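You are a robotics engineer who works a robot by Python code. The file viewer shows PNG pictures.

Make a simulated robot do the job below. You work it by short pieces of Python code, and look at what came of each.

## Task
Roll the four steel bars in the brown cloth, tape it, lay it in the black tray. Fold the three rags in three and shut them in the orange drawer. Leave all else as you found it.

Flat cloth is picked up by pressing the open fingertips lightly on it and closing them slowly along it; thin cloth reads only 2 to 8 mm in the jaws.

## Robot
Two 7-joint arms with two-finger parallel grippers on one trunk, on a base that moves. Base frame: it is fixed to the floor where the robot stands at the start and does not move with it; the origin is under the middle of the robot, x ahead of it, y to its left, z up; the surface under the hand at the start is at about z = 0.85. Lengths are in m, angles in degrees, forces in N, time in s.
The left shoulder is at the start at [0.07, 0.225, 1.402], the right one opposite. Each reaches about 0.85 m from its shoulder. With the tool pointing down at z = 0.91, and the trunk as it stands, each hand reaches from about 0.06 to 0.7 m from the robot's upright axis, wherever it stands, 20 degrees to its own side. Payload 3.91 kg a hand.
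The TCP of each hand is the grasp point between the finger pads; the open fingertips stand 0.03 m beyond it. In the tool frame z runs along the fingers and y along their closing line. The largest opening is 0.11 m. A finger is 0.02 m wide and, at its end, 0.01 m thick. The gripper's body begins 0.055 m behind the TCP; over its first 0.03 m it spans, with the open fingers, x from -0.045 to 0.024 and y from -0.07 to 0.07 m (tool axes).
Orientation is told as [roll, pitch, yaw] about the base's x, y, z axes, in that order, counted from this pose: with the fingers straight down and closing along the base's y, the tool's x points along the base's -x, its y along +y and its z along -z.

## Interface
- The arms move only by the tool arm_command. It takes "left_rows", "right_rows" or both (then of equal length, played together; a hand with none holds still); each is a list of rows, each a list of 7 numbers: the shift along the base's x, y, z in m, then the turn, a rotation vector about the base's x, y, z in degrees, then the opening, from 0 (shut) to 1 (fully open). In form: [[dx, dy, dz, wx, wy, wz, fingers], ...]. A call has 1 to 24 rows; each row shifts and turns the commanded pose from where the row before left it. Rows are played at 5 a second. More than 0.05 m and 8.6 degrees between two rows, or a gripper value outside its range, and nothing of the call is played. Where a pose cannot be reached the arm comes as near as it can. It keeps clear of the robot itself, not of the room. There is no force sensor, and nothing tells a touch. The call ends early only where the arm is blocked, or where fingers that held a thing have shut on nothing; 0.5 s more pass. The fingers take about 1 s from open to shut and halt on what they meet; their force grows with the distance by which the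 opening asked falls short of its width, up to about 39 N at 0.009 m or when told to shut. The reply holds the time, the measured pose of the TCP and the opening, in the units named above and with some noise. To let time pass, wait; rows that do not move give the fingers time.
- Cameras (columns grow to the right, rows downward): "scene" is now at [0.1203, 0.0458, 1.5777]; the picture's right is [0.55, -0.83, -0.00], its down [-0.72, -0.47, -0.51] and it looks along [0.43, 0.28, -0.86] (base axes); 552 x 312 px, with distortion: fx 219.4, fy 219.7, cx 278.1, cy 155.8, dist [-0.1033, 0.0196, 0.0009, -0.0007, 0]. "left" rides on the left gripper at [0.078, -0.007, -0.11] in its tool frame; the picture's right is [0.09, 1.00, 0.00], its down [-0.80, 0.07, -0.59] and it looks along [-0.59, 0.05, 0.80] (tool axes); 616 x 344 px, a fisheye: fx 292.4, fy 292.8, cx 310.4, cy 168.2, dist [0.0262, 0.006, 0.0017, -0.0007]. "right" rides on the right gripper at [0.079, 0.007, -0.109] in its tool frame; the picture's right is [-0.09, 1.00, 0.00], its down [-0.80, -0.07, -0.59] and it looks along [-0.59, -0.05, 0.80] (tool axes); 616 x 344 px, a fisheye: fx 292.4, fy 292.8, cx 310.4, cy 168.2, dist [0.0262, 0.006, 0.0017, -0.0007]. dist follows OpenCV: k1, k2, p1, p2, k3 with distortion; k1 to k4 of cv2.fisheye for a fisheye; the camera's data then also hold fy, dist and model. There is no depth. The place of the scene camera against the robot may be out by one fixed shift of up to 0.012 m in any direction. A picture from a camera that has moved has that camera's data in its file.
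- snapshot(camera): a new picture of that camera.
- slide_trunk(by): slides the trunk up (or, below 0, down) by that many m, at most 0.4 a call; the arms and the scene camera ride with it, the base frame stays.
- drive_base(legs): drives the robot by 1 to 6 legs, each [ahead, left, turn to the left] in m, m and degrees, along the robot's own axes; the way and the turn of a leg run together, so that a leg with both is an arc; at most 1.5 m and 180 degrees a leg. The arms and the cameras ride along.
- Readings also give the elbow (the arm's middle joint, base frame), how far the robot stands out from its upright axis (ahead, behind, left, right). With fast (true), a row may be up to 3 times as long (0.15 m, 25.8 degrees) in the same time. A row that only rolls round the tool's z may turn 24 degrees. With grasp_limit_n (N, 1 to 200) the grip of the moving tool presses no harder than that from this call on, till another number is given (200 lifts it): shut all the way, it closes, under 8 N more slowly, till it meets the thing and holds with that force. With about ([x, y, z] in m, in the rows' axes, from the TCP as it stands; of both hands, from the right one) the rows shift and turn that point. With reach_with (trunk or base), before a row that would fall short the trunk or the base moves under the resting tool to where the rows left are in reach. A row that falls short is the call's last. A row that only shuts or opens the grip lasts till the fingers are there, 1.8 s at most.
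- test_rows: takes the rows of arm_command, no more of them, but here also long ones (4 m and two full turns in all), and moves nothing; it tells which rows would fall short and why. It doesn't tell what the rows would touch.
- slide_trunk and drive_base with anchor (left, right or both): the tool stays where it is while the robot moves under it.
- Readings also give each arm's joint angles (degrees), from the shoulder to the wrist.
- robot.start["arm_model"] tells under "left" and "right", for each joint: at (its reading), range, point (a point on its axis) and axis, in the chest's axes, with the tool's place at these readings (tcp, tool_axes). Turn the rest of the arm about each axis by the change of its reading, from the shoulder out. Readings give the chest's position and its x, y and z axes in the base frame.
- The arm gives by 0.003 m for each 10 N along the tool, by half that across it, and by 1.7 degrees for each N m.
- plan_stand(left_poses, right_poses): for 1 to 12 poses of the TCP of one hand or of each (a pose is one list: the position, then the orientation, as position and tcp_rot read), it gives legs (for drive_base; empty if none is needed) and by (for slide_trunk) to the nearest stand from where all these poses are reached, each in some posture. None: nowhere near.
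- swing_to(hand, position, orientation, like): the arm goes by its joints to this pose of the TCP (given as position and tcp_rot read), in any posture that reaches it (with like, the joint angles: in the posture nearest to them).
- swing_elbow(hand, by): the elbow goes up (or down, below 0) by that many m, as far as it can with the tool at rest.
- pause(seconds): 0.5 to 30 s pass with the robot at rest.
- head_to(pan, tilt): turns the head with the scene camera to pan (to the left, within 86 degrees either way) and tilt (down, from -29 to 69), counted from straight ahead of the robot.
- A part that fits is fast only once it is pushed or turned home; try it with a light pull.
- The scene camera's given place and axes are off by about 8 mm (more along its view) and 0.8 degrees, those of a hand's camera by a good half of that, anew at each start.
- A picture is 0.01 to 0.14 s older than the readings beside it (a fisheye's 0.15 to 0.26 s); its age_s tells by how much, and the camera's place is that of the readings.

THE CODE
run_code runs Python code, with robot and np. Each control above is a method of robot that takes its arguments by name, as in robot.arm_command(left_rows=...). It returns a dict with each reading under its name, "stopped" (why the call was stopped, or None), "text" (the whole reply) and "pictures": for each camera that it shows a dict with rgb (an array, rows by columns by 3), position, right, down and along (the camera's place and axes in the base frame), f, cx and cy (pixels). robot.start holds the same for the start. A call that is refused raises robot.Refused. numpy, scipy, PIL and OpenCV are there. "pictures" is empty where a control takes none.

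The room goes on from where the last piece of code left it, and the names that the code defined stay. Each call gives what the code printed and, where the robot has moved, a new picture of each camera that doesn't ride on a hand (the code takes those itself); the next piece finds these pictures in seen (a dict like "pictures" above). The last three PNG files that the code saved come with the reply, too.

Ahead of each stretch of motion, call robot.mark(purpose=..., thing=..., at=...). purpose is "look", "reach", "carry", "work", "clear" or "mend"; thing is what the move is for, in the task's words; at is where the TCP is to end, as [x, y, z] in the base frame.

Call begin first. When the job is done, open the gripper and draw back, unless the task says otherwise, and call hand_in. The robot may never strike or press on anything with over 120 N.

Request:
begin()

```text
The code runs in /workdir/runs/start0.
t: 0.0
left_position: [0.4231, 0.4334, 0.9757]
left_tcp_rot: [-0.1, 0.1, 0.0]
left_gripper_width: 0.1099
left_joint angles: [4.7, 4.1, 28.4, 96.9, 6.3, -103.0, -34.8]
left_elbow: [0.112, 0.256, 1.106]
right_position: [0.3755, -0.0024, 0.8952]
right_tcp_rot: [0.0, 0.0, 0.0]
right_gripper_width: 0.1099
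right_joint angles: [-0.8, 0.6, -36.4, 91.8, 1.0, -90.6, 35.5]
right_elbow: [0.082, -0.216, 1.102]
trunk travel left (down, up): [-0.897, 0.043]
robot x, y, heading: [-0.0017, 0.0036, -0.2]
stands out: [0.48, 0.26, 0.5, 0.29]
chest position: [0.0038, 0.0018, 1.4018]
chest axes: [[1.0, 0.0, -0.0027], [0.0, 1.0, -0.0013], [0.0027, 0.0013, 1.0]]
head pan, tilt: [33.5, 59.1]
at 0 s; pictures: scene
```

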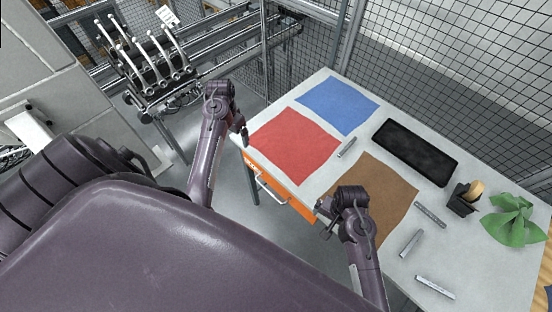

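```python
from PIL import Image
import cv2, json
def save(name, rgb, s=2):
    im=Image.fromarray(rgb); im=im.resize((int(im.width*s),int(im.height*s)),Image.LANCZOS); im.save(name)
st=robot.start
print(st.keys())
print(st['text'])
print(st['arm_model'])
P={}
for c in ['scene','left','right']:
    r=robot.snapshot(camera=c)
    p=r['pictures'][c]; P[c]=p
    print(c,{k:v for k,v in p.items() if k!='rgb'})
    save(c+'.png',p['rgb'],3 if c=='scene' else 2)
```

```text
dict_keys(['stopped', 'text', 't', 'left_position', 'left_tcp_rot', 'left_gripper_width', 'left_joint angles', 'left_elbow', 'right_position', 'right_tcp_rot', 'right_gripper_width', 'right_joint angles', 'right_elbow', 'trunk travel left (down, up)', 'robot x, y, heading', 'stands out', 'chest position', 'chest axes', 'head pan, tilt', 'pictures', 'arm_model'])
t: 0.0
left_position: [0.4231, 0.4334, 0.9757]
left_tcp_rot: [-0.1, 0.1, 0.0]
left_gripper_width: 0.1099
left_joint angles: [4.7, 4.1, 28.4, 96.9, 6.3, -103.0, -34.8]
left_elbow: [0.112, 0.256, 1.106]
right_position: [0.3755, -0.0024, 0.8952]
right_tcp_rot: [0.0, 0.0, 0.0]
right_gripper_width: 0.1099
right_joint angles: [-0.8, 0.6, -36.4, 91.8, 1.0, -90.6, 35.5]
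right_elbow: [0.082, -0.216, 1.102]
trunk travel left (down, up): [-0.897, 0.043]
robot x, y, heading: [-0.0017, 0.0036, -0.2]
stands out: [0.48, 0.26, 0.5, 0.29]
chest position: [0.0038, 0.0018, 1.4018]
chest axes: [[1.0, 0.0, -0.0027], [0.0, 1.0, -0.0013], [0.0027, 0.0013, 1.0]]
head pan, tilt: [33.5, 59.1]
{'left': {'at': [4.71, 4.13, 28.41, 96.91, 6.29, -103.01, -34.8], 'range': [[-66.0, 170.0], [-23.0, 147.0], [-147.0, 147.0], [2.0, 144.0], [-84.0, 84.0], [-115.0, 115.0], [-172.0, 172.0]], 'point': [[0.0662, 0.1532, 0.0006], [0.0662, 0.2232, 0.0007], [0.0738, 0.2298, -0.0888], [0.109, 0.2547, -0.2953], [0.357, 0.389, -0.2497], [0.417, 0.4306, -0.2325], [0.4172, 0.4307, -0.2875]], 'axis': [[0.0, -1.0, -0.0013], [0.9964, -0.0001, 0.0848], [-0.0845, -0.0733, 0.9937], [0.4794, -0.8773, -0.0239], [-0.189, -0.1298, 0.9734], [0.5705, -0.8213, 0.0012], [-0.0042, -0.0014, 1.0]], 'slides': [False, False, False, False, False, False, False], 'tcp': [0.4178, 0.4309, -0.4225], 'tool_axes': [[-1.0, 0.0003, -0.0042], [0.0002, 1.0, 0.0014], [0.0042, 0.0014, -1.0]]}, 'right': {'at': [-0.78, 0.63, -36.4, 91.75, 0.98, -90.62, 35.47], 'range': [[-66.0, 170.0], [-23.0, 147.0], [-147.0, 147.0], [2.0, 144.0], [-84.0, 84.0], [-115.0, 115.0], [-172.0, 172.0]], 'point': [[0.0662, -0.1568, 0.0002], [0.0662, -0.2268, 0.0001], [0.0652, -0.2277, -0.0899], [0.079, -0.2179, -0.3002], [0.3086, -0.0485, -0.3156], [0.3697, -0.0051, -0.3144], [0.37, -0.005, -0.3694]], 'axis': [[0.0, -1.0, -0.0013], [-0.9999, 0.0, 0.011], [-0.011, -0.0097, -0.9999], [0.5935, -0.8048, 0.0013], [0.0137, 0.0084, -0.9999], [0.5796, -0.8149, 0.0011], [0.0049, 0.0022, -1.0]], 'slides': [False, False, False, False, False, False, False], 'tcp': [0.3706, -0.0047, -0.5044], 'tool_axes': [[-1.0, 0.0007, -0.0049], [0.0007, 1.0, 0.0022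], [0.0049, 0.0022, -1.0]]}}
scene {'position': array([0.1203, 0.0458, 1.5777]), 'right': array([ 5.521e-01, -8.338e-01, -4.000e-04]), 'down': array([-0.717 , -0.4745, -0.5107]), 'along': array([ 0.4256,  0.2823, -0.8598]), 'f': 219.4, 'cx': 278.1, 'cy': 155.8, 'fy': 219.7, 'dist': array([-0.1033,  0.0196,  0.0009, -0.0007,  0.    ]), 'model': 'radial', 'age_s': 0.026}
left {'position': array([0.3452, 0.4269, 1.0856]), 'right': array([-8.750e-02,  9.961e-01,  2.000e-04]), 'down': array([0.8025, 0.0704, 0.5924]), 'along': array([ 0.5902,  0.0521, -0.8056]), 'f': 292.4, 'cx': 310.4, 'cy': 168.2, 'fy': 292.8, 'dist': array([ 0.0262,  0.006 ,  0.0017, -0.0007]), 'model': 'fisheye', 'age_s': 0.194}
right {'position': array([0.2965, 0.004 , 1.005 ]), 'right': array([8.880e-02, 9.961e-01, 5.000e-04]), 'down': array([ 0.802 , -0.0719,  0.593 ]), 'along': array([ 0.5907, -0.0522, -0.8052]), 'f': 292.4, 'cx': 310.4, 'cy': 168.2, 'fy': 292.8, 'dist': array([ 0.0262,  0.006 ,  0.0017, -0.0007]), 'model': 'fisheye', 'age_s': 0.217}
at 0 s; pictures: scene.png, left.png, right.png
```

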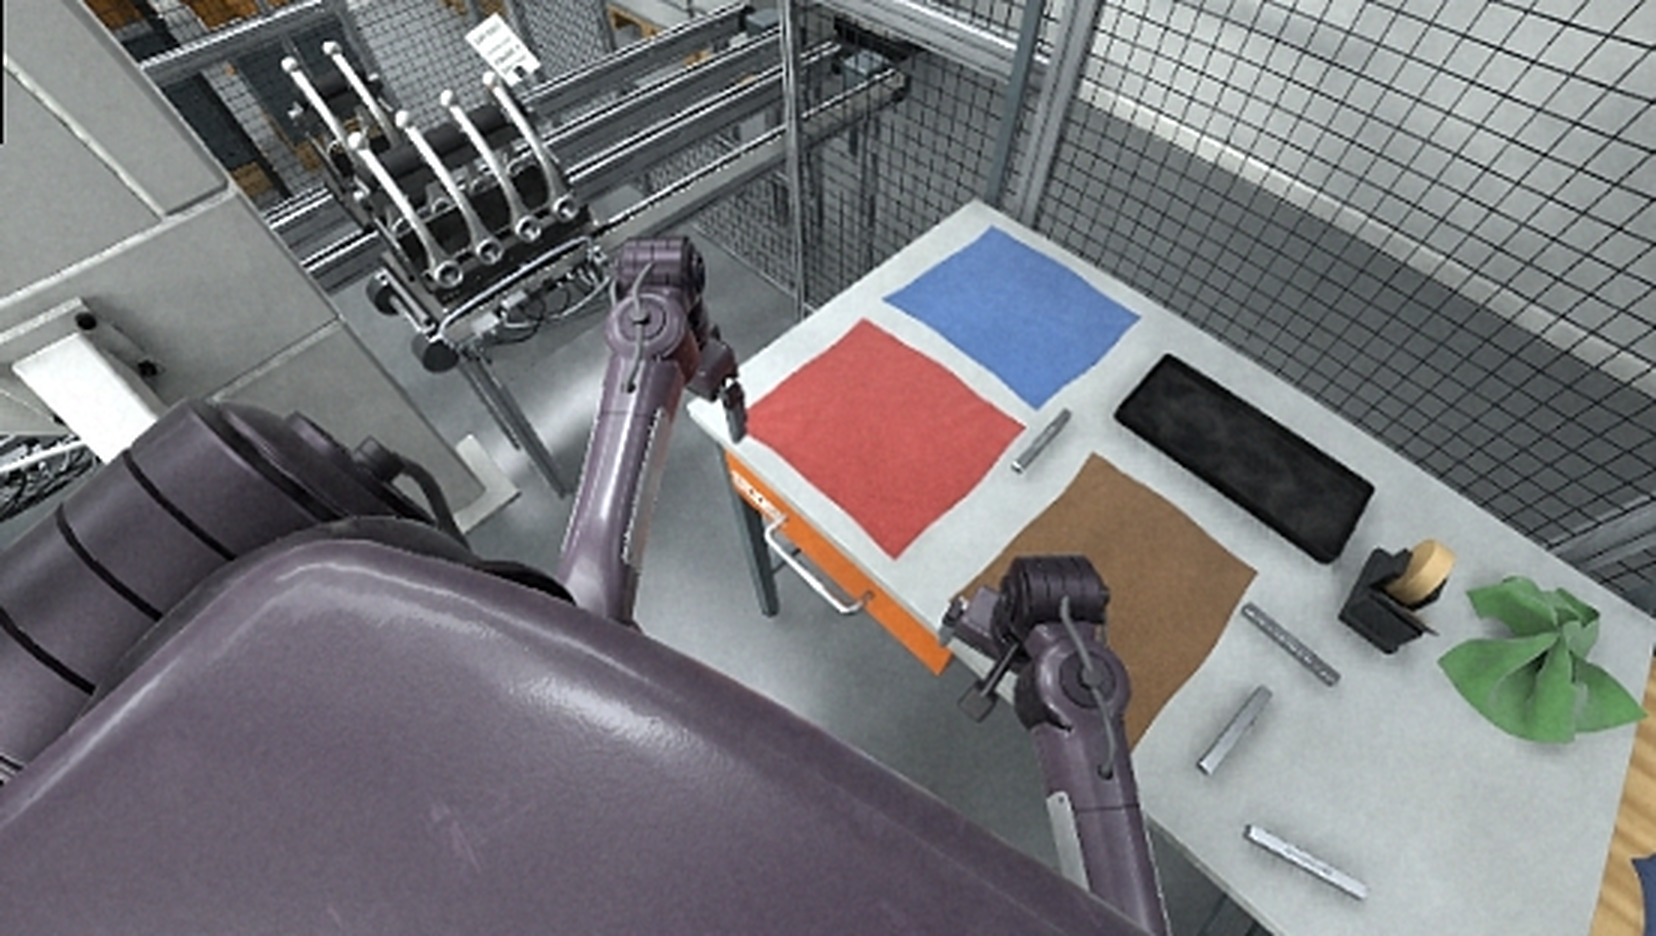

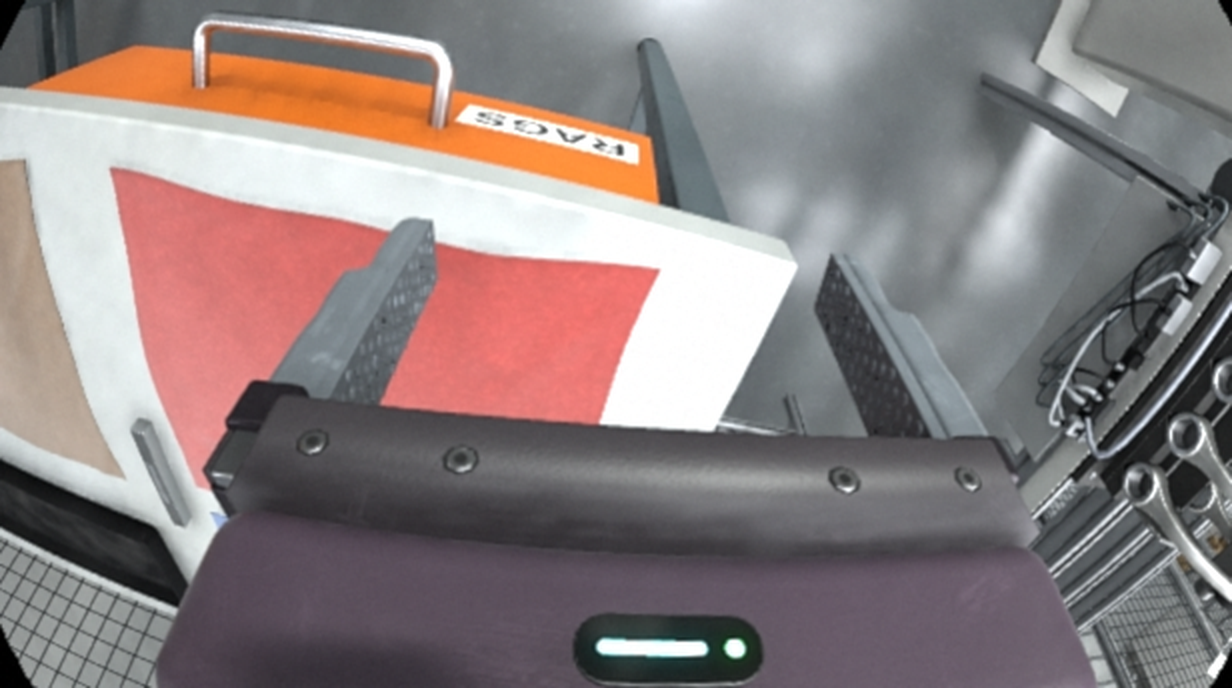

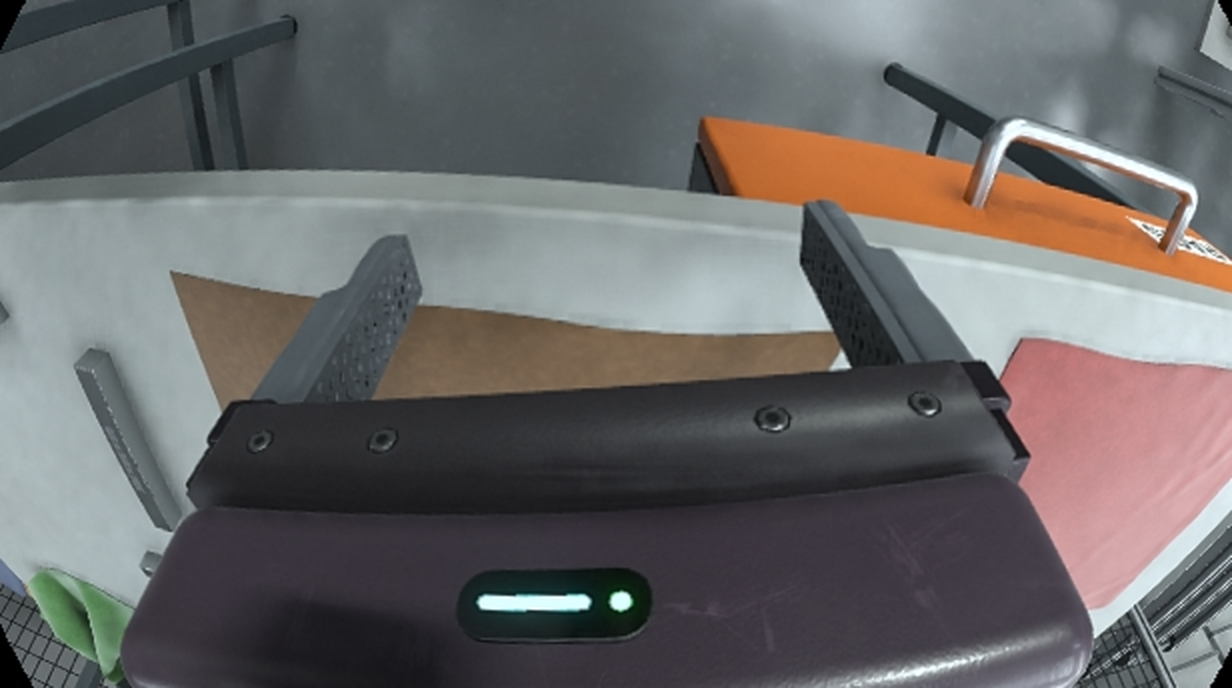

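```python
robot.mark(purpose="look", thing="the table with bars, cloth, tape and rags", at=[0.3755,-0.0024,0.8952])
r=robot.head_to(pan=-15,tilt=52)
print(r['text'])
p=r['pictures'].get('scene') or robot.snapshot(camera='scene')['pictures']['scene']
P['s1']=p
print({k:v for k,v in p.items() if k!='rgb'})
save('scene.png',p['rgb'],3)
```

```text
t: 1.6
left_position: [0.4233, 0.4339, 0.9756]
left_tcp_rot: [-0.1, 0.1, 0.0]
left_gripper_width: 0.1099
left_joint angles: [4.8, 4.2, 28.5, 96.7, 6.3, -103.1, -34.9]
left_elbow: [0.113, 0.256, 1.106]
right_position: [0.3757, -0.0021, 0.895]
right_tcp_rot: [-0.1, 0.1, 0.0]
right_gripper_width: 0.1099
right_joint angles: [-0.7, 0.6, -36.4, 91.6, 1.0, -90.7, 35.5]
right_elbow: [0.082, -0.216, 1.102]
trunk travel left (down, up): [-0.897, 0.043]
robot x, y, heading: [-0.0017, 0.0036, -0.2]
stands out: [0.48, 0.26, 0.5, 0.29]
chest position: [0.0038, 0.0018, 1.4018]
chest axes: [[1.0, 0.0, -0.0027], [0.0, 1.0, -0.0013], [0.0027, 0.0013, 1.0]]
head pan, tilt: [-15.0, 52.0]
{'position': array([ 0.1403, -0.0211,  1.5882]), 'right': array([-0.2596, -0.9657,  0.0019]), 'down': array([-0.7625,  0.2038, -0.614 ]), 'along': array([ 0.5926, -0.1609, -0.7893]), 'f': 219.4, 'cx': 278.1, 'cy': 155.8, 'fy': 219.7, 'dist': array([-0.1033,  0.0196,  0.0009, -0.0007,  0.    ]), 'model': 'radial', 'age_s': 0.047}
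at 2 s; pictures: scene, scene.png
```

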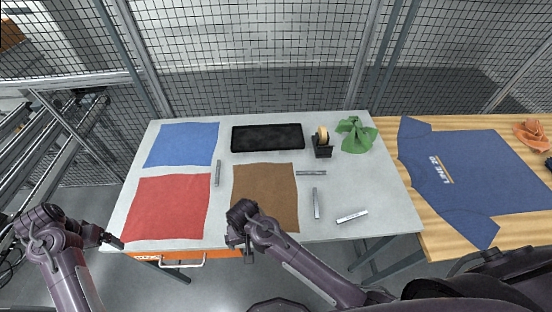

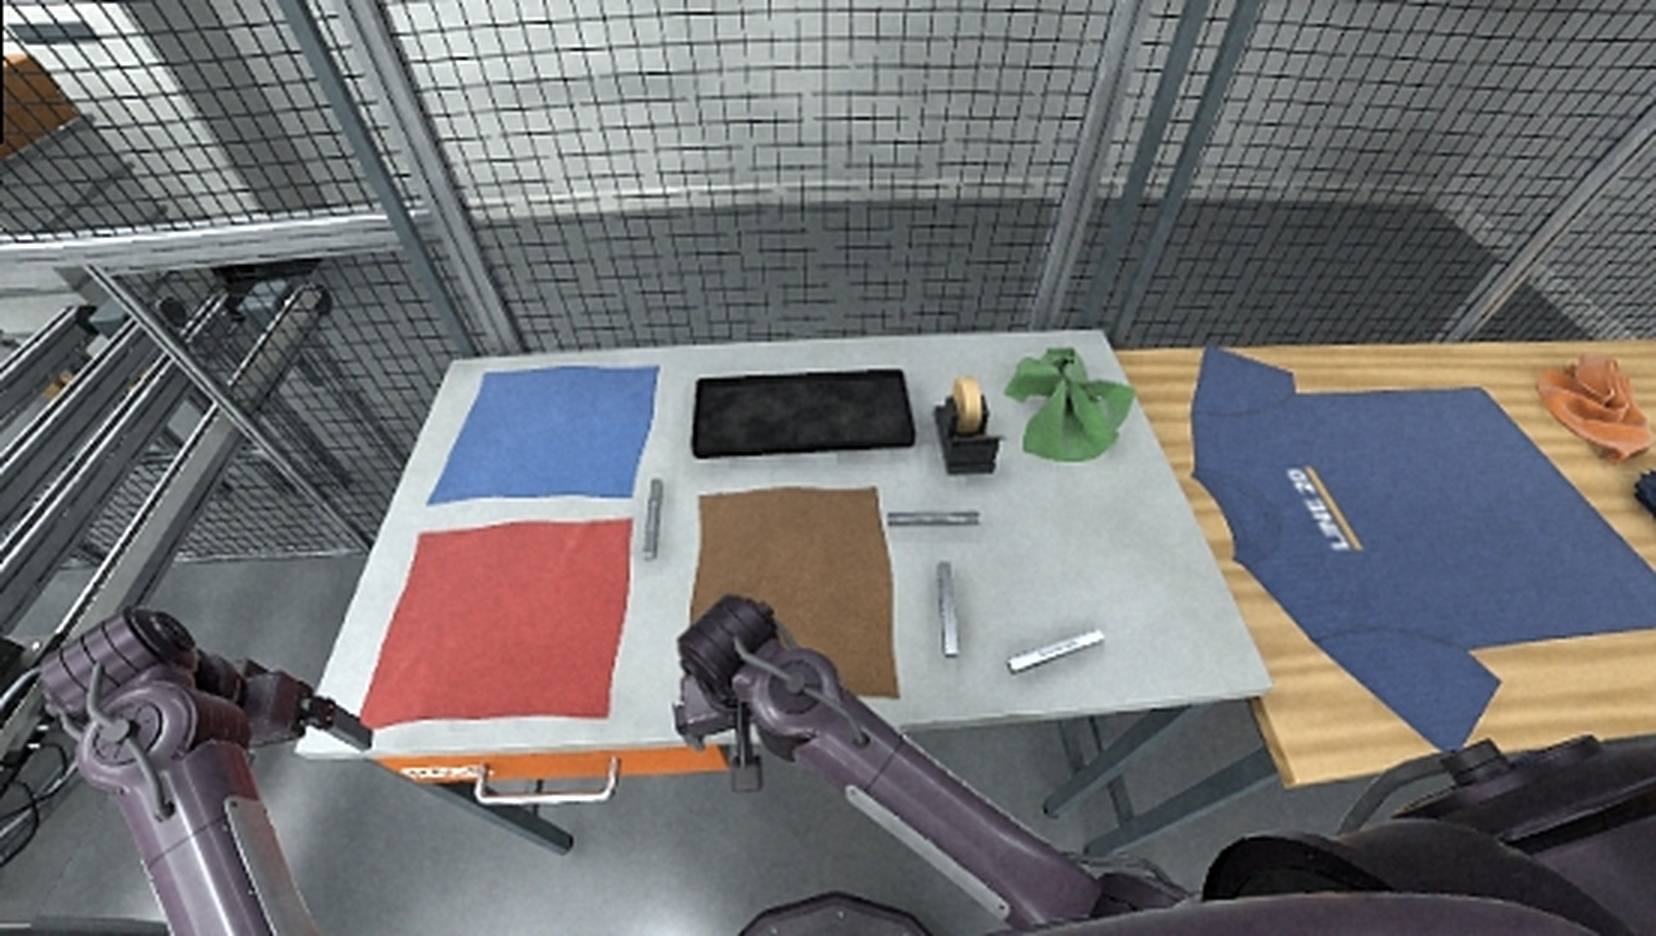

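```python
from PIL import ImageDraw
from scipy.spatial.transform import Rotation as Rot
def camR(p): 
    R=np.array([p['right'],p['down'],p['along']],float)
    U,_,Vt=np.linalg.svd(R); return U@Vt
def Kmat(p): return np.array([[p['f'],0,p['cx']],[0,p['fy'],p['cy']],[0,0,1.]])
def proj(p,X):
    X=np.asarray(X,float); sh=X.shape[:-1]
    Xc=(X.reshape(-1,3)-p['position'])@camR(p).T
    d=p['dist']
    if p['model']=='fisheye':
        r=np.hypot(Xc[:,0],Xc[:,1])+1e-12; th=np.arctan2(r,Xc[:,2])
        td=th*(1+d[0]*th**2+d[1]*th**4+d[2]*th**6+d[3]*th**8)
        u=p['f']*td*Xc[:,0]/r+p['cx']; v=p['fy']*td*Xc[:,1]/r+p['cy']
        bad=th>1.5
    else:
        x=Xc[:,0]/Xc[:,2]; y=Xc[:,1]/Xc[:,2]; r2=x*x+y*y
        k=1+d[0]*r2+d[1]*r2**2+d[4]*r2**3
        u=p['f']*(x*k+2*d[2]*x*y+d[3]*(r2+2*x*x))+p['cx']; v=p['fy']*(y*k+d[2]*(r2+2*y*y)+2*d[3]*x*y)+p['cy']
        bad=(Xc[:,2]<=0.01)|(r2>4.5)
    u[bad]=-1e4; v[bad]=-1e4
    return np.stack([u,v],-1).reshape(*sh,2)
def ray(p,uv):
    uv=np.asarray(uv,float).reshape(-1,1,2)
    if p['model']=='fisheye':
        d=p['dist']
        x=(uv[:,0,0]-p['cx'])/p['f']; y=(uv[:,0,1]-p['cy'])/p['fy']; td=np.hypot(x,y)+1e-12; th=td.copy()
        for i in range(20): th=td/(1+d[0]*th**2+d[1]*th**4+d[2]*th**6+d[3]*th**8)
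        v=np.stack([np.sin(th)*x/td,np.sin(th)*y/td,np.cos(th)],-1)
    else:
        n=cv2.undistortPointsIter(uv,Kmat(p),np.array(p['dist']),None,None,(cv2.TERM_CRITERIA_COUNT,60,0)).reshape(-1,2)
        v=np.c_[n,np.ones(len(n))]
    v=v@camR(p); return v/np.linalg.norm(v,axis=1,keepdims=True)
def onz(p,uv,z):
    v=ray(p,uv); t=(z-p['position'][2])/v[:,2]
    return p['position']+v*t[:,None]
def tri(obs):
    A=np.zeros((3,3)); b=np.zeros(3)
    for p,uv in obs:
        v=ray(p,uv)[0]; M=np.eye(3)-np.outer(v,v); A+=M; b+=M@p['position']
    X=np.linalg.solve(A,b)
    return X,[np.round(proj(p,X)-uv,1) for p,uv in obs]
def top(p,z=0.85,xr=(0.25,1.1),yr=(-0.75,0.65),res=0.001,grid=0.05,name=None,marks=()):
    xs=np.arange(xr[1],xr[0],-res); ys=np.arange(yr[1],yr[0],-res)
    X,Y=np.meshgrid(xs,ys,indexing='ij')
    uv=proj(p,np.stack([X,Y,np.full_like(X,z)],-1)).astype(np.float32)
    im=cv2.remap(p['rgb'],uv[...,0],uv[...,1],cv2.INTER_CUBIC)
    if name:
        I=Image.fromarray(im); d=ImageDraw.Draw(I,'RGBA')
        if grid:
            for x in np.arange(np.ceil(xr[0]/grid)*grid,xr[1],grid):
                r=(xr[1]-x)/res; d.line([(0,r),(I.width,r)],fill=(255,255,0,70)); d.text((2,r-11),'%.2f'%x,fill=(255,255,0,255))
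            for y in np.arange(np.ceil(yr[0]/grid)*grid,yr[1],grid):
                c=(yr[1]-y)/res; d.line([(c,0),(c,I.height)],fill=(255,255,0,70)); d.text((c+2,2),'%.2f'%y,fill=(255,255,0,255))
        for m in marks:
            r=(xr[1]-m[0])/res; c=(yr[1]-m[1])/res; d.ellipse([c-3,r-3,c+3,r+3],outline=(255,0,255,255))
        I.save(name)
    return im
top(P['s1'],name='top1.png'); top(P['scene'],name='top0.png')
def crop(p,box,s,name):
    im=Image.fromarray(p['rgb']).crop(box); im=im.resize((im.width*s,im.height*s),Image.BICUBIC); im.save(name)
crop(P['s1'],(290,105,390,175),12,'c.png')
```

```text
at 2 s; pictures: top1.png, top0.png, c.png
```

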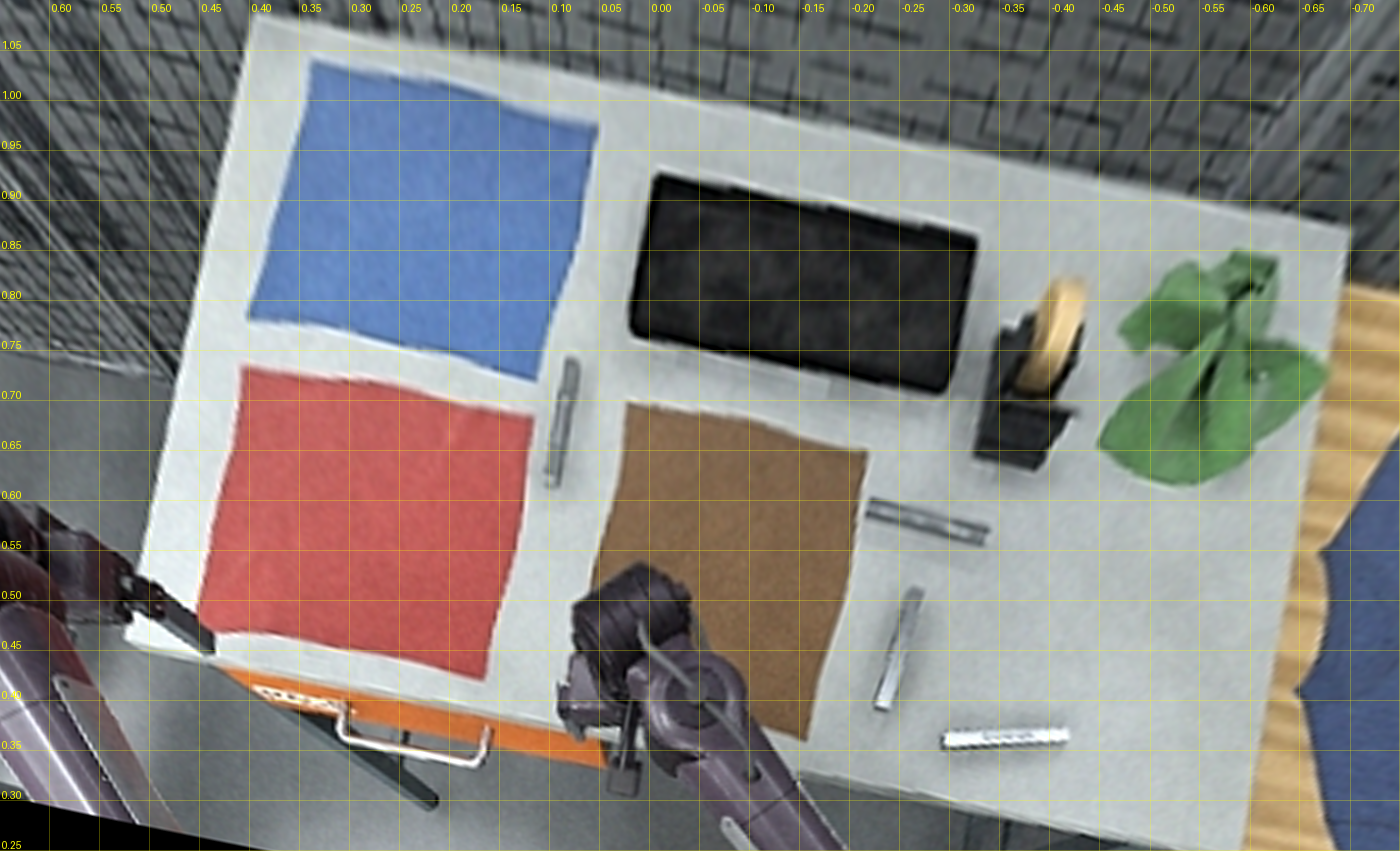

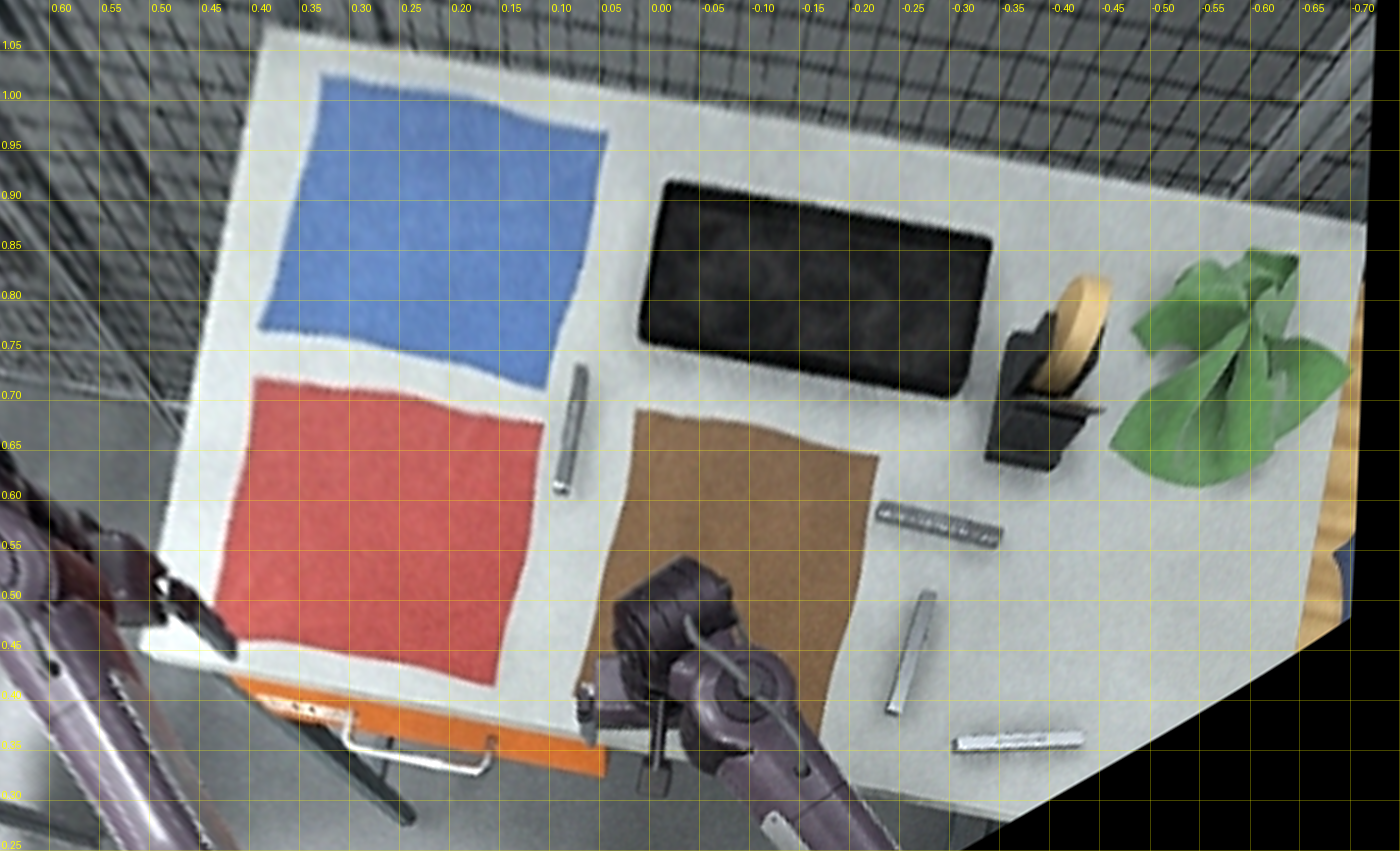

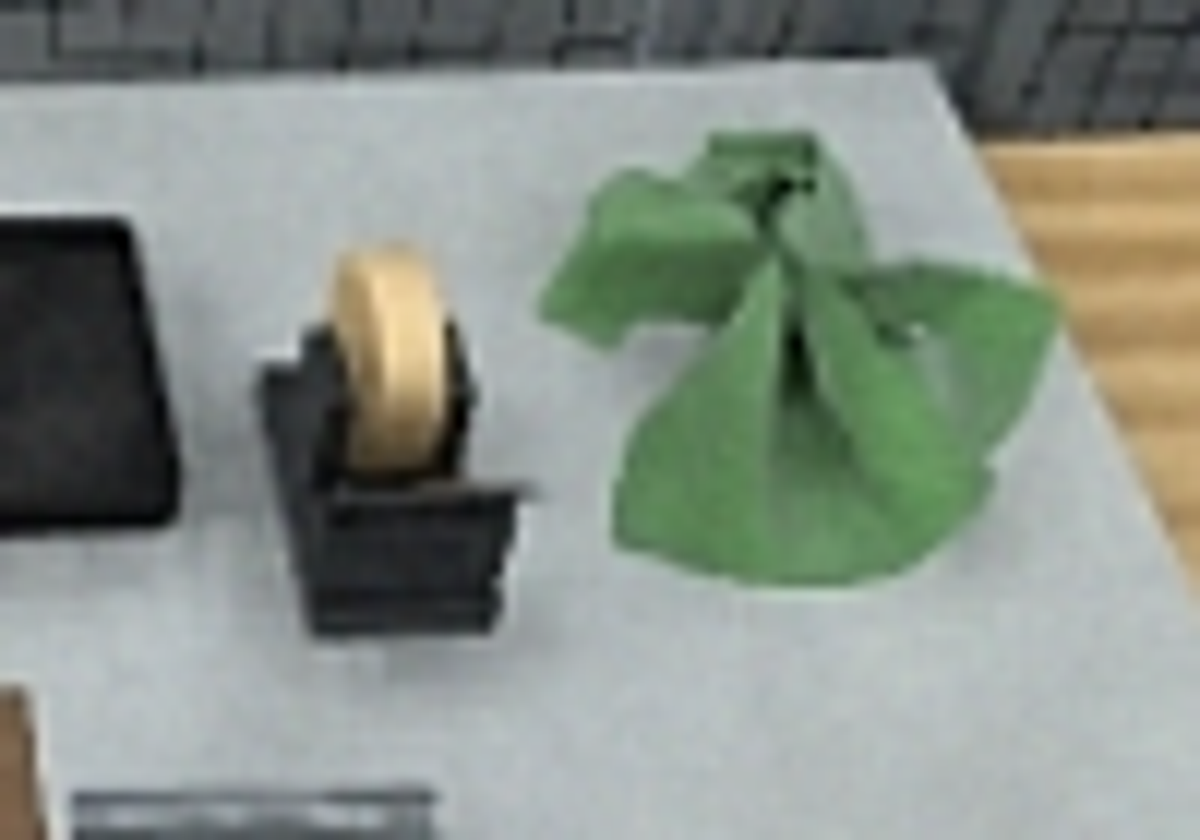

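```python
# red rag near right corner in both hand cams
print(tri([(P['left'],(111/2-.25,167/2-.25)),(P['right'],(1022/2-.25,338/2-.25))]))
# handle feet
print(tri([(P['left'],(200/2-.25,85/2-.25)),(P['right'],(976/2-.25,205/2-.25))]))
print(tri([(P['left'],(438/2-.25,125/2-.25)),(P['right'],(1168/2-.25,251/2-.25))]))
print(tri([(P['left'],(135/2-.25,46/2-.25)),(P['right'],(703/2-.25,118/2-.25))]))
print(tri([(P['left'],(25/2-.25,160/2-.25)),(P['right'],(845/2-.25,331/2-.25))]))
top(P['left'],name='top1.png',xr=(0.25,0.85),yr=(-0.4,0.65)); top(P['right'],name='top0.png',xr=(0.25,0.85),yr=(-0.4,0.65))
crop(P['scene'],(390,150,510,260),9,'c.png')
```

```text
(array([0.43260139, 0.15597636, 0.84180395]), [array([ 0.2, -0.9]), array([-0.2,  1.2])])
(array([0.4091456 , 0.16998235, 0.76434283]), [array([ 0.1, -0.7]), array([-0.1,  0.8])])
(array([0.43886096, 0.3308685 , 0.76479385]), [array([ 0.3, -1.2]), array([-0.2,  1.1])])
(array([0.38655835, 0.04179868, 0.68351375]), [array([ 0.1, -0.4]), array([-0.1,  0.6])])
(array([0.42362685, 0.07469921, 0.84010041]), [array([ 0.3, -1. ]), array([-0.2,  1.7])])
at 2 s; pictures: top1.png, top0.png, c.png
```

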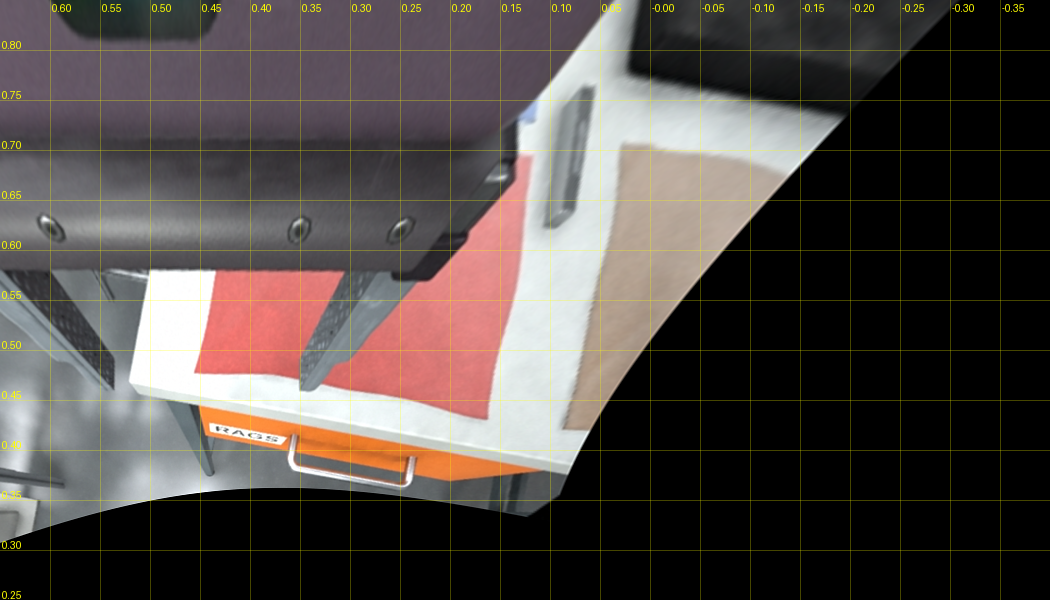

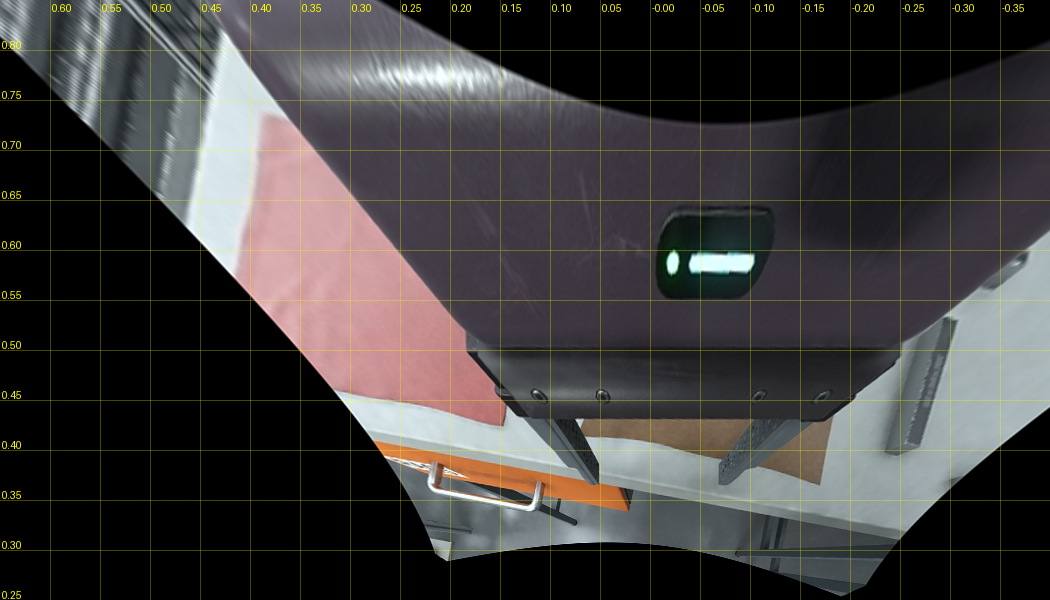

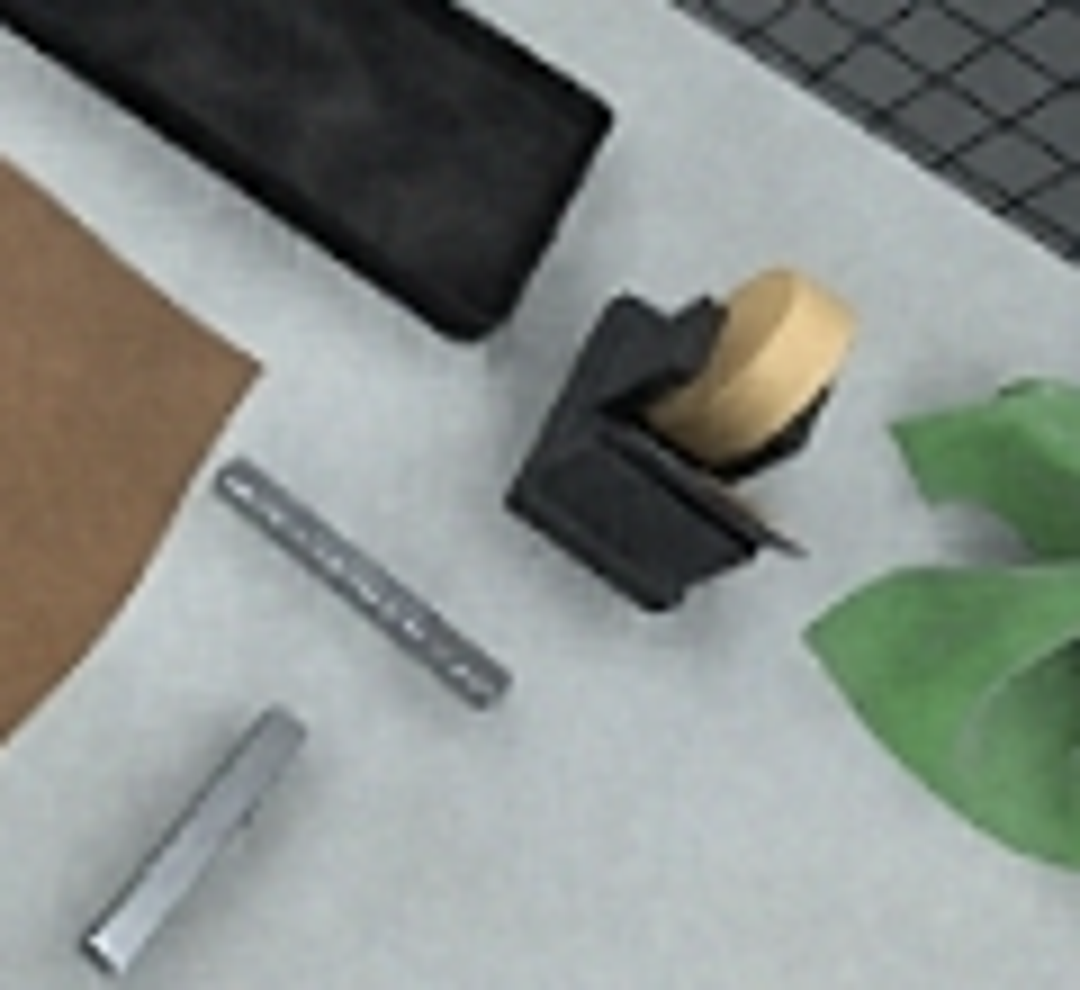

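```python
from scipy.optimize import least_squares
AM=robot.start['arm_model']
R0=np.diag([-1.,1,-1])
def Rrpy(rpy): return Rot.from_euler('xyz',rpy,degrees=True).as_matrix()@R0
def rpy_of(R): return Rot.from_matrix(R@R0.T).as_euler('xyz',degrees=True)
def fk(h,q,pts=False):
    m=AM[h]; R=np.eye(3); t=np.zeros(3); J=[]
    for i in range(7):
        a=np.array(m['axis'][i]); a=a/np.linalg.norm(a); p=np.array(m['point'][i])
        J.append(R@p+t)
        Ri=Rot.from_rotvec(a*np.radians(q[i]-m['at'][i])).as_matrix()
        t=t+R@(p-Ri@p); R=R@Ri
    T=R@np.array(m['tcp'])+t; A=R@np.array(m['tool_axes']).T
    return (T,A,J) if pts else (T,A)
def ik(h,pos,R,q0=None):
    m=AM[h]; rg=np.array(m['range']); q0=np.array(m['at'] if q0 is None else q0,float)
    def f(q):
        T,A=fk(h,q); return np.r_[(T-pos)*1000,Rot.from_matrix(A@R.T).as_rotvec()*200,(q-q0)*0.003]
    s=least_squares(f,np.clip(q0,rg[:,0]+3,rg[:,1]-3),bounds=(rg[:,0]+2,rg[:,1]-2),max_nfev=60)
    return s.x,np.linalg.norm(s.fun[:6])
print(onz(P['s1'],[(835/3,893/3)],0.3),onz(P['s1'],[(835/3,893/3)],0.2))
# table edge from the hand cameras
e=np.r_[onz(P['right'],np.array([(20,203),(300,196),(600,207),(900,243),(1200,301)])/2-.25,0.845),onz(P['left'],np.array([(20,110),(300,150),(600,219),(795,264)])/2-.25,0.845)]
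print(e.round(3)); c=np.polyfit(e[:,1],e[:,0],1); print(c,np.degrees(np.arctan(c[0])))
def Rt(yaw,tilt=0,side=0):
    # tilt>0: fingers point ahead
    return Rot.from_euler('x',side,degrees=True).as_matrix()@Rot.from_euler('y',-tilt,degrees=True).as_matrix()@Rrpy([0,0,yaw])
for ub,vb,cz in [(0.08,0.03,1.40),(0.10,0.03,1.33),(0.13,0.03,1.33)]:
    print('---',ub,vb,cz)
    for nm,h,u,v,z,yaw,tl in [('A','left',.65,.217,.88,0,0),('B','right',.622,-.164,.88,90,0),('D','right',.424,-.282,.88,100,0),('hemF','right',.67,-.05,.875,90,0),('hemN','right',.40,-.05,.875,90,0),('turn','right',.50,.03,.885,90,60),('turnL','left',.50,.03,.885,-90,60),('tape','right',.72,-.27,.95,90,0),('tray','right',.83,0.0,.89,90,15)]:
        q,er=ik(h,np.array([u-ub,v-vb,z-cz]),Rt(yaw,tl)); print(nm,q.round(),round(er,1))
```

```text
[[ 0.22467829 -0.04792701  0.3       ]] [[ 0.23122838 -0.05000953  0.2       ]]
[[ 0.323 -0.249  0.845]
 [ 0.349 -0.103  0.845]
 [ 0.366 -0.008  0.845]
 [ 0.384  0.088  0.845]
 [ 0.417  0.262  0.845]
 [ 0.393  0.09   0.845]
 [ 0.428  0.286  0.845]
 [ 0.457  0.427  0.845]
 [ 0.471  0.522  0.845]]
[0.19563448 0.37008933] 11.069226010755017
--- 0.08 0.03 1.4
A [ 27.  -5.  -3.  54.  18. -81. -13.] 0.0
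B [ 27.   7.  -7.  56. -51. -78. -36.] 0.0
D [ -7.   2.  26.  95. -81. -85. -45.] 0.0
hemF [ 43.  -5. -21.  30. -32. -69. -42.] 0.0
hemN [-10.   7. -21.  99. -50. -86. -18.] 0.0
turn [  43.   10. -129.   77.   64.  -69.  -21.] 0.0
turnL [-11.   1. -50.  81.  47. -13. -82.] 0.0
tape [ 49.  11.  -1.  30. -38. -77. -61.] 0.0
tray [ 57. -14. -15.   7.  -0. -41. -69.] 66.2
--- 0.1 0.03 1.33
A [ 21.  -1.  -8.  74.  17. -95.  -9.] 0.0
B [ 19.  -4.   8.  77. -50. -98. -47.] 0.0
D [ -12.  -17.   33.  116.  -44. -100.  -92.] 0.0
hemF [ 34.  -5. -10.  55. -45. -88. -34.] 0.0
hemN [-19.   3. -20. 116. -31. -98. -39.] 0.0
turn [  68.    9. -132.  101.  -11.  -89.   53.] 0.0
turnL [-13.   6. -56.  97.  57. -21. -90.] 0.0
tape [ 43.   6.  15.  52. -50. -98. -56.] 0.0
tray [ 63. -15. -14.   7.  -0. -52. -69.] 26.7
--- 0.13 0.03 1.33
A [ 15.  -0.  -9.  82.  16. -97.  -8.] 0.0
B [  13.   -5.    9.   85.  -47. -100.  -51.] 0.0
D [ -19.  -18.   32.  121.  -36.  -97. -100.] 0.0
hemF [ 26.  -6.  -8.  65. -47. -93. -34.] 0.0
hemN [-24.   5. -21. 119. -36. -97. -33.] 0.0
turn [  66.    8. -131.  104.  -18.  -94.   59.] 0.0
turnL [-21.   4. -54. 100.  55. -15. -94.] 0.0
tape [  36.    2.   20.   64.  -48. -103.  -60.] 0.0
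tray [ 62. -16. -15.   7.  -0. -55. -68.] 5.5
at 2 s; pictures: none, as the robot has not moved
```

```python
TH=np.radians(-11.07)
RT=np.array([[np.cos(TH),-np.sin(TH),0],[np.sin(TH),np.cos(TH),0],[0,0,1]])  # table -> base
def B(p): return RT@np.asarray(p,float)
def Tb(p): return np.asarray(p,float)@RT
def tp(p):  # picture with its pose in the table frame
    q=dict(p)
    for k in ['position','right','down','along']: q[k]=Tb(p[k])
    return q
robot.mark(purpose="reach", thing="the four steel bars", at=[0.487,-0.075,0.895])
r=robot.drive_base(legs=[[0.118,0.005,-10.87]])
print(r['text'])
r=robot.head_to(pan=-3,tilt=60)
print(r['text'])
P['s2']=r['pictures']['scene']
for c in ['left','right']: P[c+'2']=robot.snapshot(camera=c)['pictures'][c]
top(tp(P['s2']),z=0.845,name='top1.png',xr=(0.3,1.0),yr=(-0.6,0.65))
save('left.png',P['left2']['rgb']); save('right.png',P['right2']['rgb'])
```

```text
t: 3.5
left_position: [0.6155, 0.3392, 0.9756]
left_tcp_rot: [-0.1, 0.1, -11.0]
left_gripper_width: 0.1099
left_joint angles: [4.7, 4.1, 28.5, 96.9, 6.3, -103.1, -34.8]
left_elbow: [0.276, 0.224, 1.106]
right_position: [0.4858, -0.0794, 0.8949]
right_tcp_rot: [-0.1, 0.1, -11.0]
right_gripper_width: 0.1099
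right_joint angles: [-0.7, 0.6, -36.5, 91.7, 1.0, -90.7, 35.5]
right_elbow: [0.157, -0.234, 1.102]
trunk travel left (down, up): [-0.897, 0.043]
robot x, y, heading: [0.1169, -0.0032, -11.1]
stands out: [0.48, 0.26, 0.5, 0.29]
chest position: [0.122, -0.0049, 1.4017]
chest axes: [[0.9817, -0.1906, -0.0034], [0.1906, 0.9817, -0.0013], [0.0036, 0.0006, 1.0]]
head pan, tilt: [-15.1, 52.0]
t: 4.7
left_position: [0.6149, 0.3391, 0.9756]
left_tcp_rot: [-0.1, 0.1, -11.0]
left_gripper_width: 0.1099
left_joint angles: [4.8, 4.1, 28.4, 96.8, 6.3, -103.1, -34.8]
left_elbow: [0.276, 0.224, 1.106]
right_position: [0.4854, -0.0795, 0.8949]
right_tcp_rot: [-0.1, 0.1, -11.0]
right_gripper_width: 0.1099
right_joint angles: [-0.7, 0.6, -36.4, 91.6, 1.0, -90.7, 35.5]
right_elbow: [0.157, -0.234, 1.102]
trunk travel left (down, up): [-0.897, 0.043]
robot x, y, heading: [0.1168, -0.0032, -11.1]
stands out: [0.48, 0.26, 0.5, 0.29]
chest position: [0.1211, -0.0048, 1.4018]
chest axes: [[0.9817, -0.1906, -0.0028], [0.1906, 0.9817, -0.0012], [0.003, 0.0007, 1.0]]
head pan, tilt: [-3.1, 60.1]
Traceback (most recent call last):
  File "code6", line 15, in <module>
    P['s2']=r['pictures']['scene']
            ~~~~~~~~~~~~~^^^^^^^^^
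KeyError: 'scene'
at 5 s; pictures: scene
```

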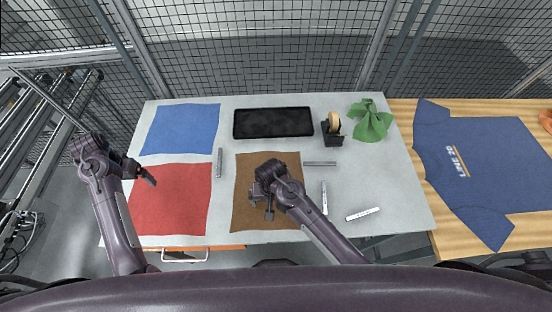

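```python
S={}
def snap(c,key=None):
    r=robot.snapshot(camera=c); p=r['pictures'][c]; p['cam']=c; S['r']=r
    if c!='scene':
        p['tcp']=np.array(r[c+'_position']); p['rot']=np.array(r[c+'_tcp_rot']); p['w']=r[c+'_gripper_width']
    if key: P[key]=p
    return p
def snapavg(c,key=None,n=4):
    ps=[snap(c) for i in range(n)]
    p=dict(ps[-1]); p['rgb']=np.mean([q['rgb'].astype(float) for q in ps],0).round().astype(np.uint8)
    for k in ['position','right','down','along']+(['tcp','rot'] if c!='scene' else []): p[k]=np.mean([q[k] for q in ps],0)
    if key: P[key]=p
    return p
snapavg('scene','s2'); snapavg('left','l2'); snapavg('right','r2')
top(tp(P['s2']),z=0.845,name='top1.png',xr=(0.3,1.0),yr=(-0.6,0.65))
save('left.png',P['l2']['rgb']); save('right.png',P['r2']['rgb'])
print(S['r']['text'])
```

```text
Traceback (most recent call last):
  File "code7", line 15, in <module>
    snapavg('scene','s2'); snapavg('left','l2'); snapavg('right','r2')
                           ~~~~~~~^^^^^^^^^^^^^
  File "code7", line 10, in snapavg
    ps=[snap(c) for i in range(n)]
        ~~~~^^^
  File "code7", line 6, in snap
    p['tcp']=np.array(r[c+'_position']); p['rot']=np.array(r[c+'_tcp_rot']); p['w']=r[c+'_gripper_width']
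                      ~^^^^^^^^^^^^^^^
KeyError: 'left_position'
at 5 s; pictures: none, as the robot has not moved
```

```python
print(S['r'].keys(), S['r']['text'])
ST={'r':r}
def snap(c,key=None):
    p=robot.snapshot(camera=c)['pictures'][c]; p['cam']=c
    if c!='scene':
        r=ST['r']; p['tcp']=np.array(r[c+'_position']); p['rot']=np.array(r[c+'_tcp_rot']); p['w']=r[c+'_gripper_width']
    if key: P[key]=p
    return p
snapavg('scene','s2'); snapavg('left','l2'); snapavg('right','r2')
top(tp(P['s2']),z=0.845,name='top1.png',xr=(0.3,1.0),yr=(-0.6,0.65))
save('left.png',P['l2']['rgb']); save('right.png',P['r2']['rgb'])
```

```text
dict_keys(['stopped', 'text', 'taken', 'pictures']) taken
at 5 s; pictures: top1.png, left.png, right.png
```

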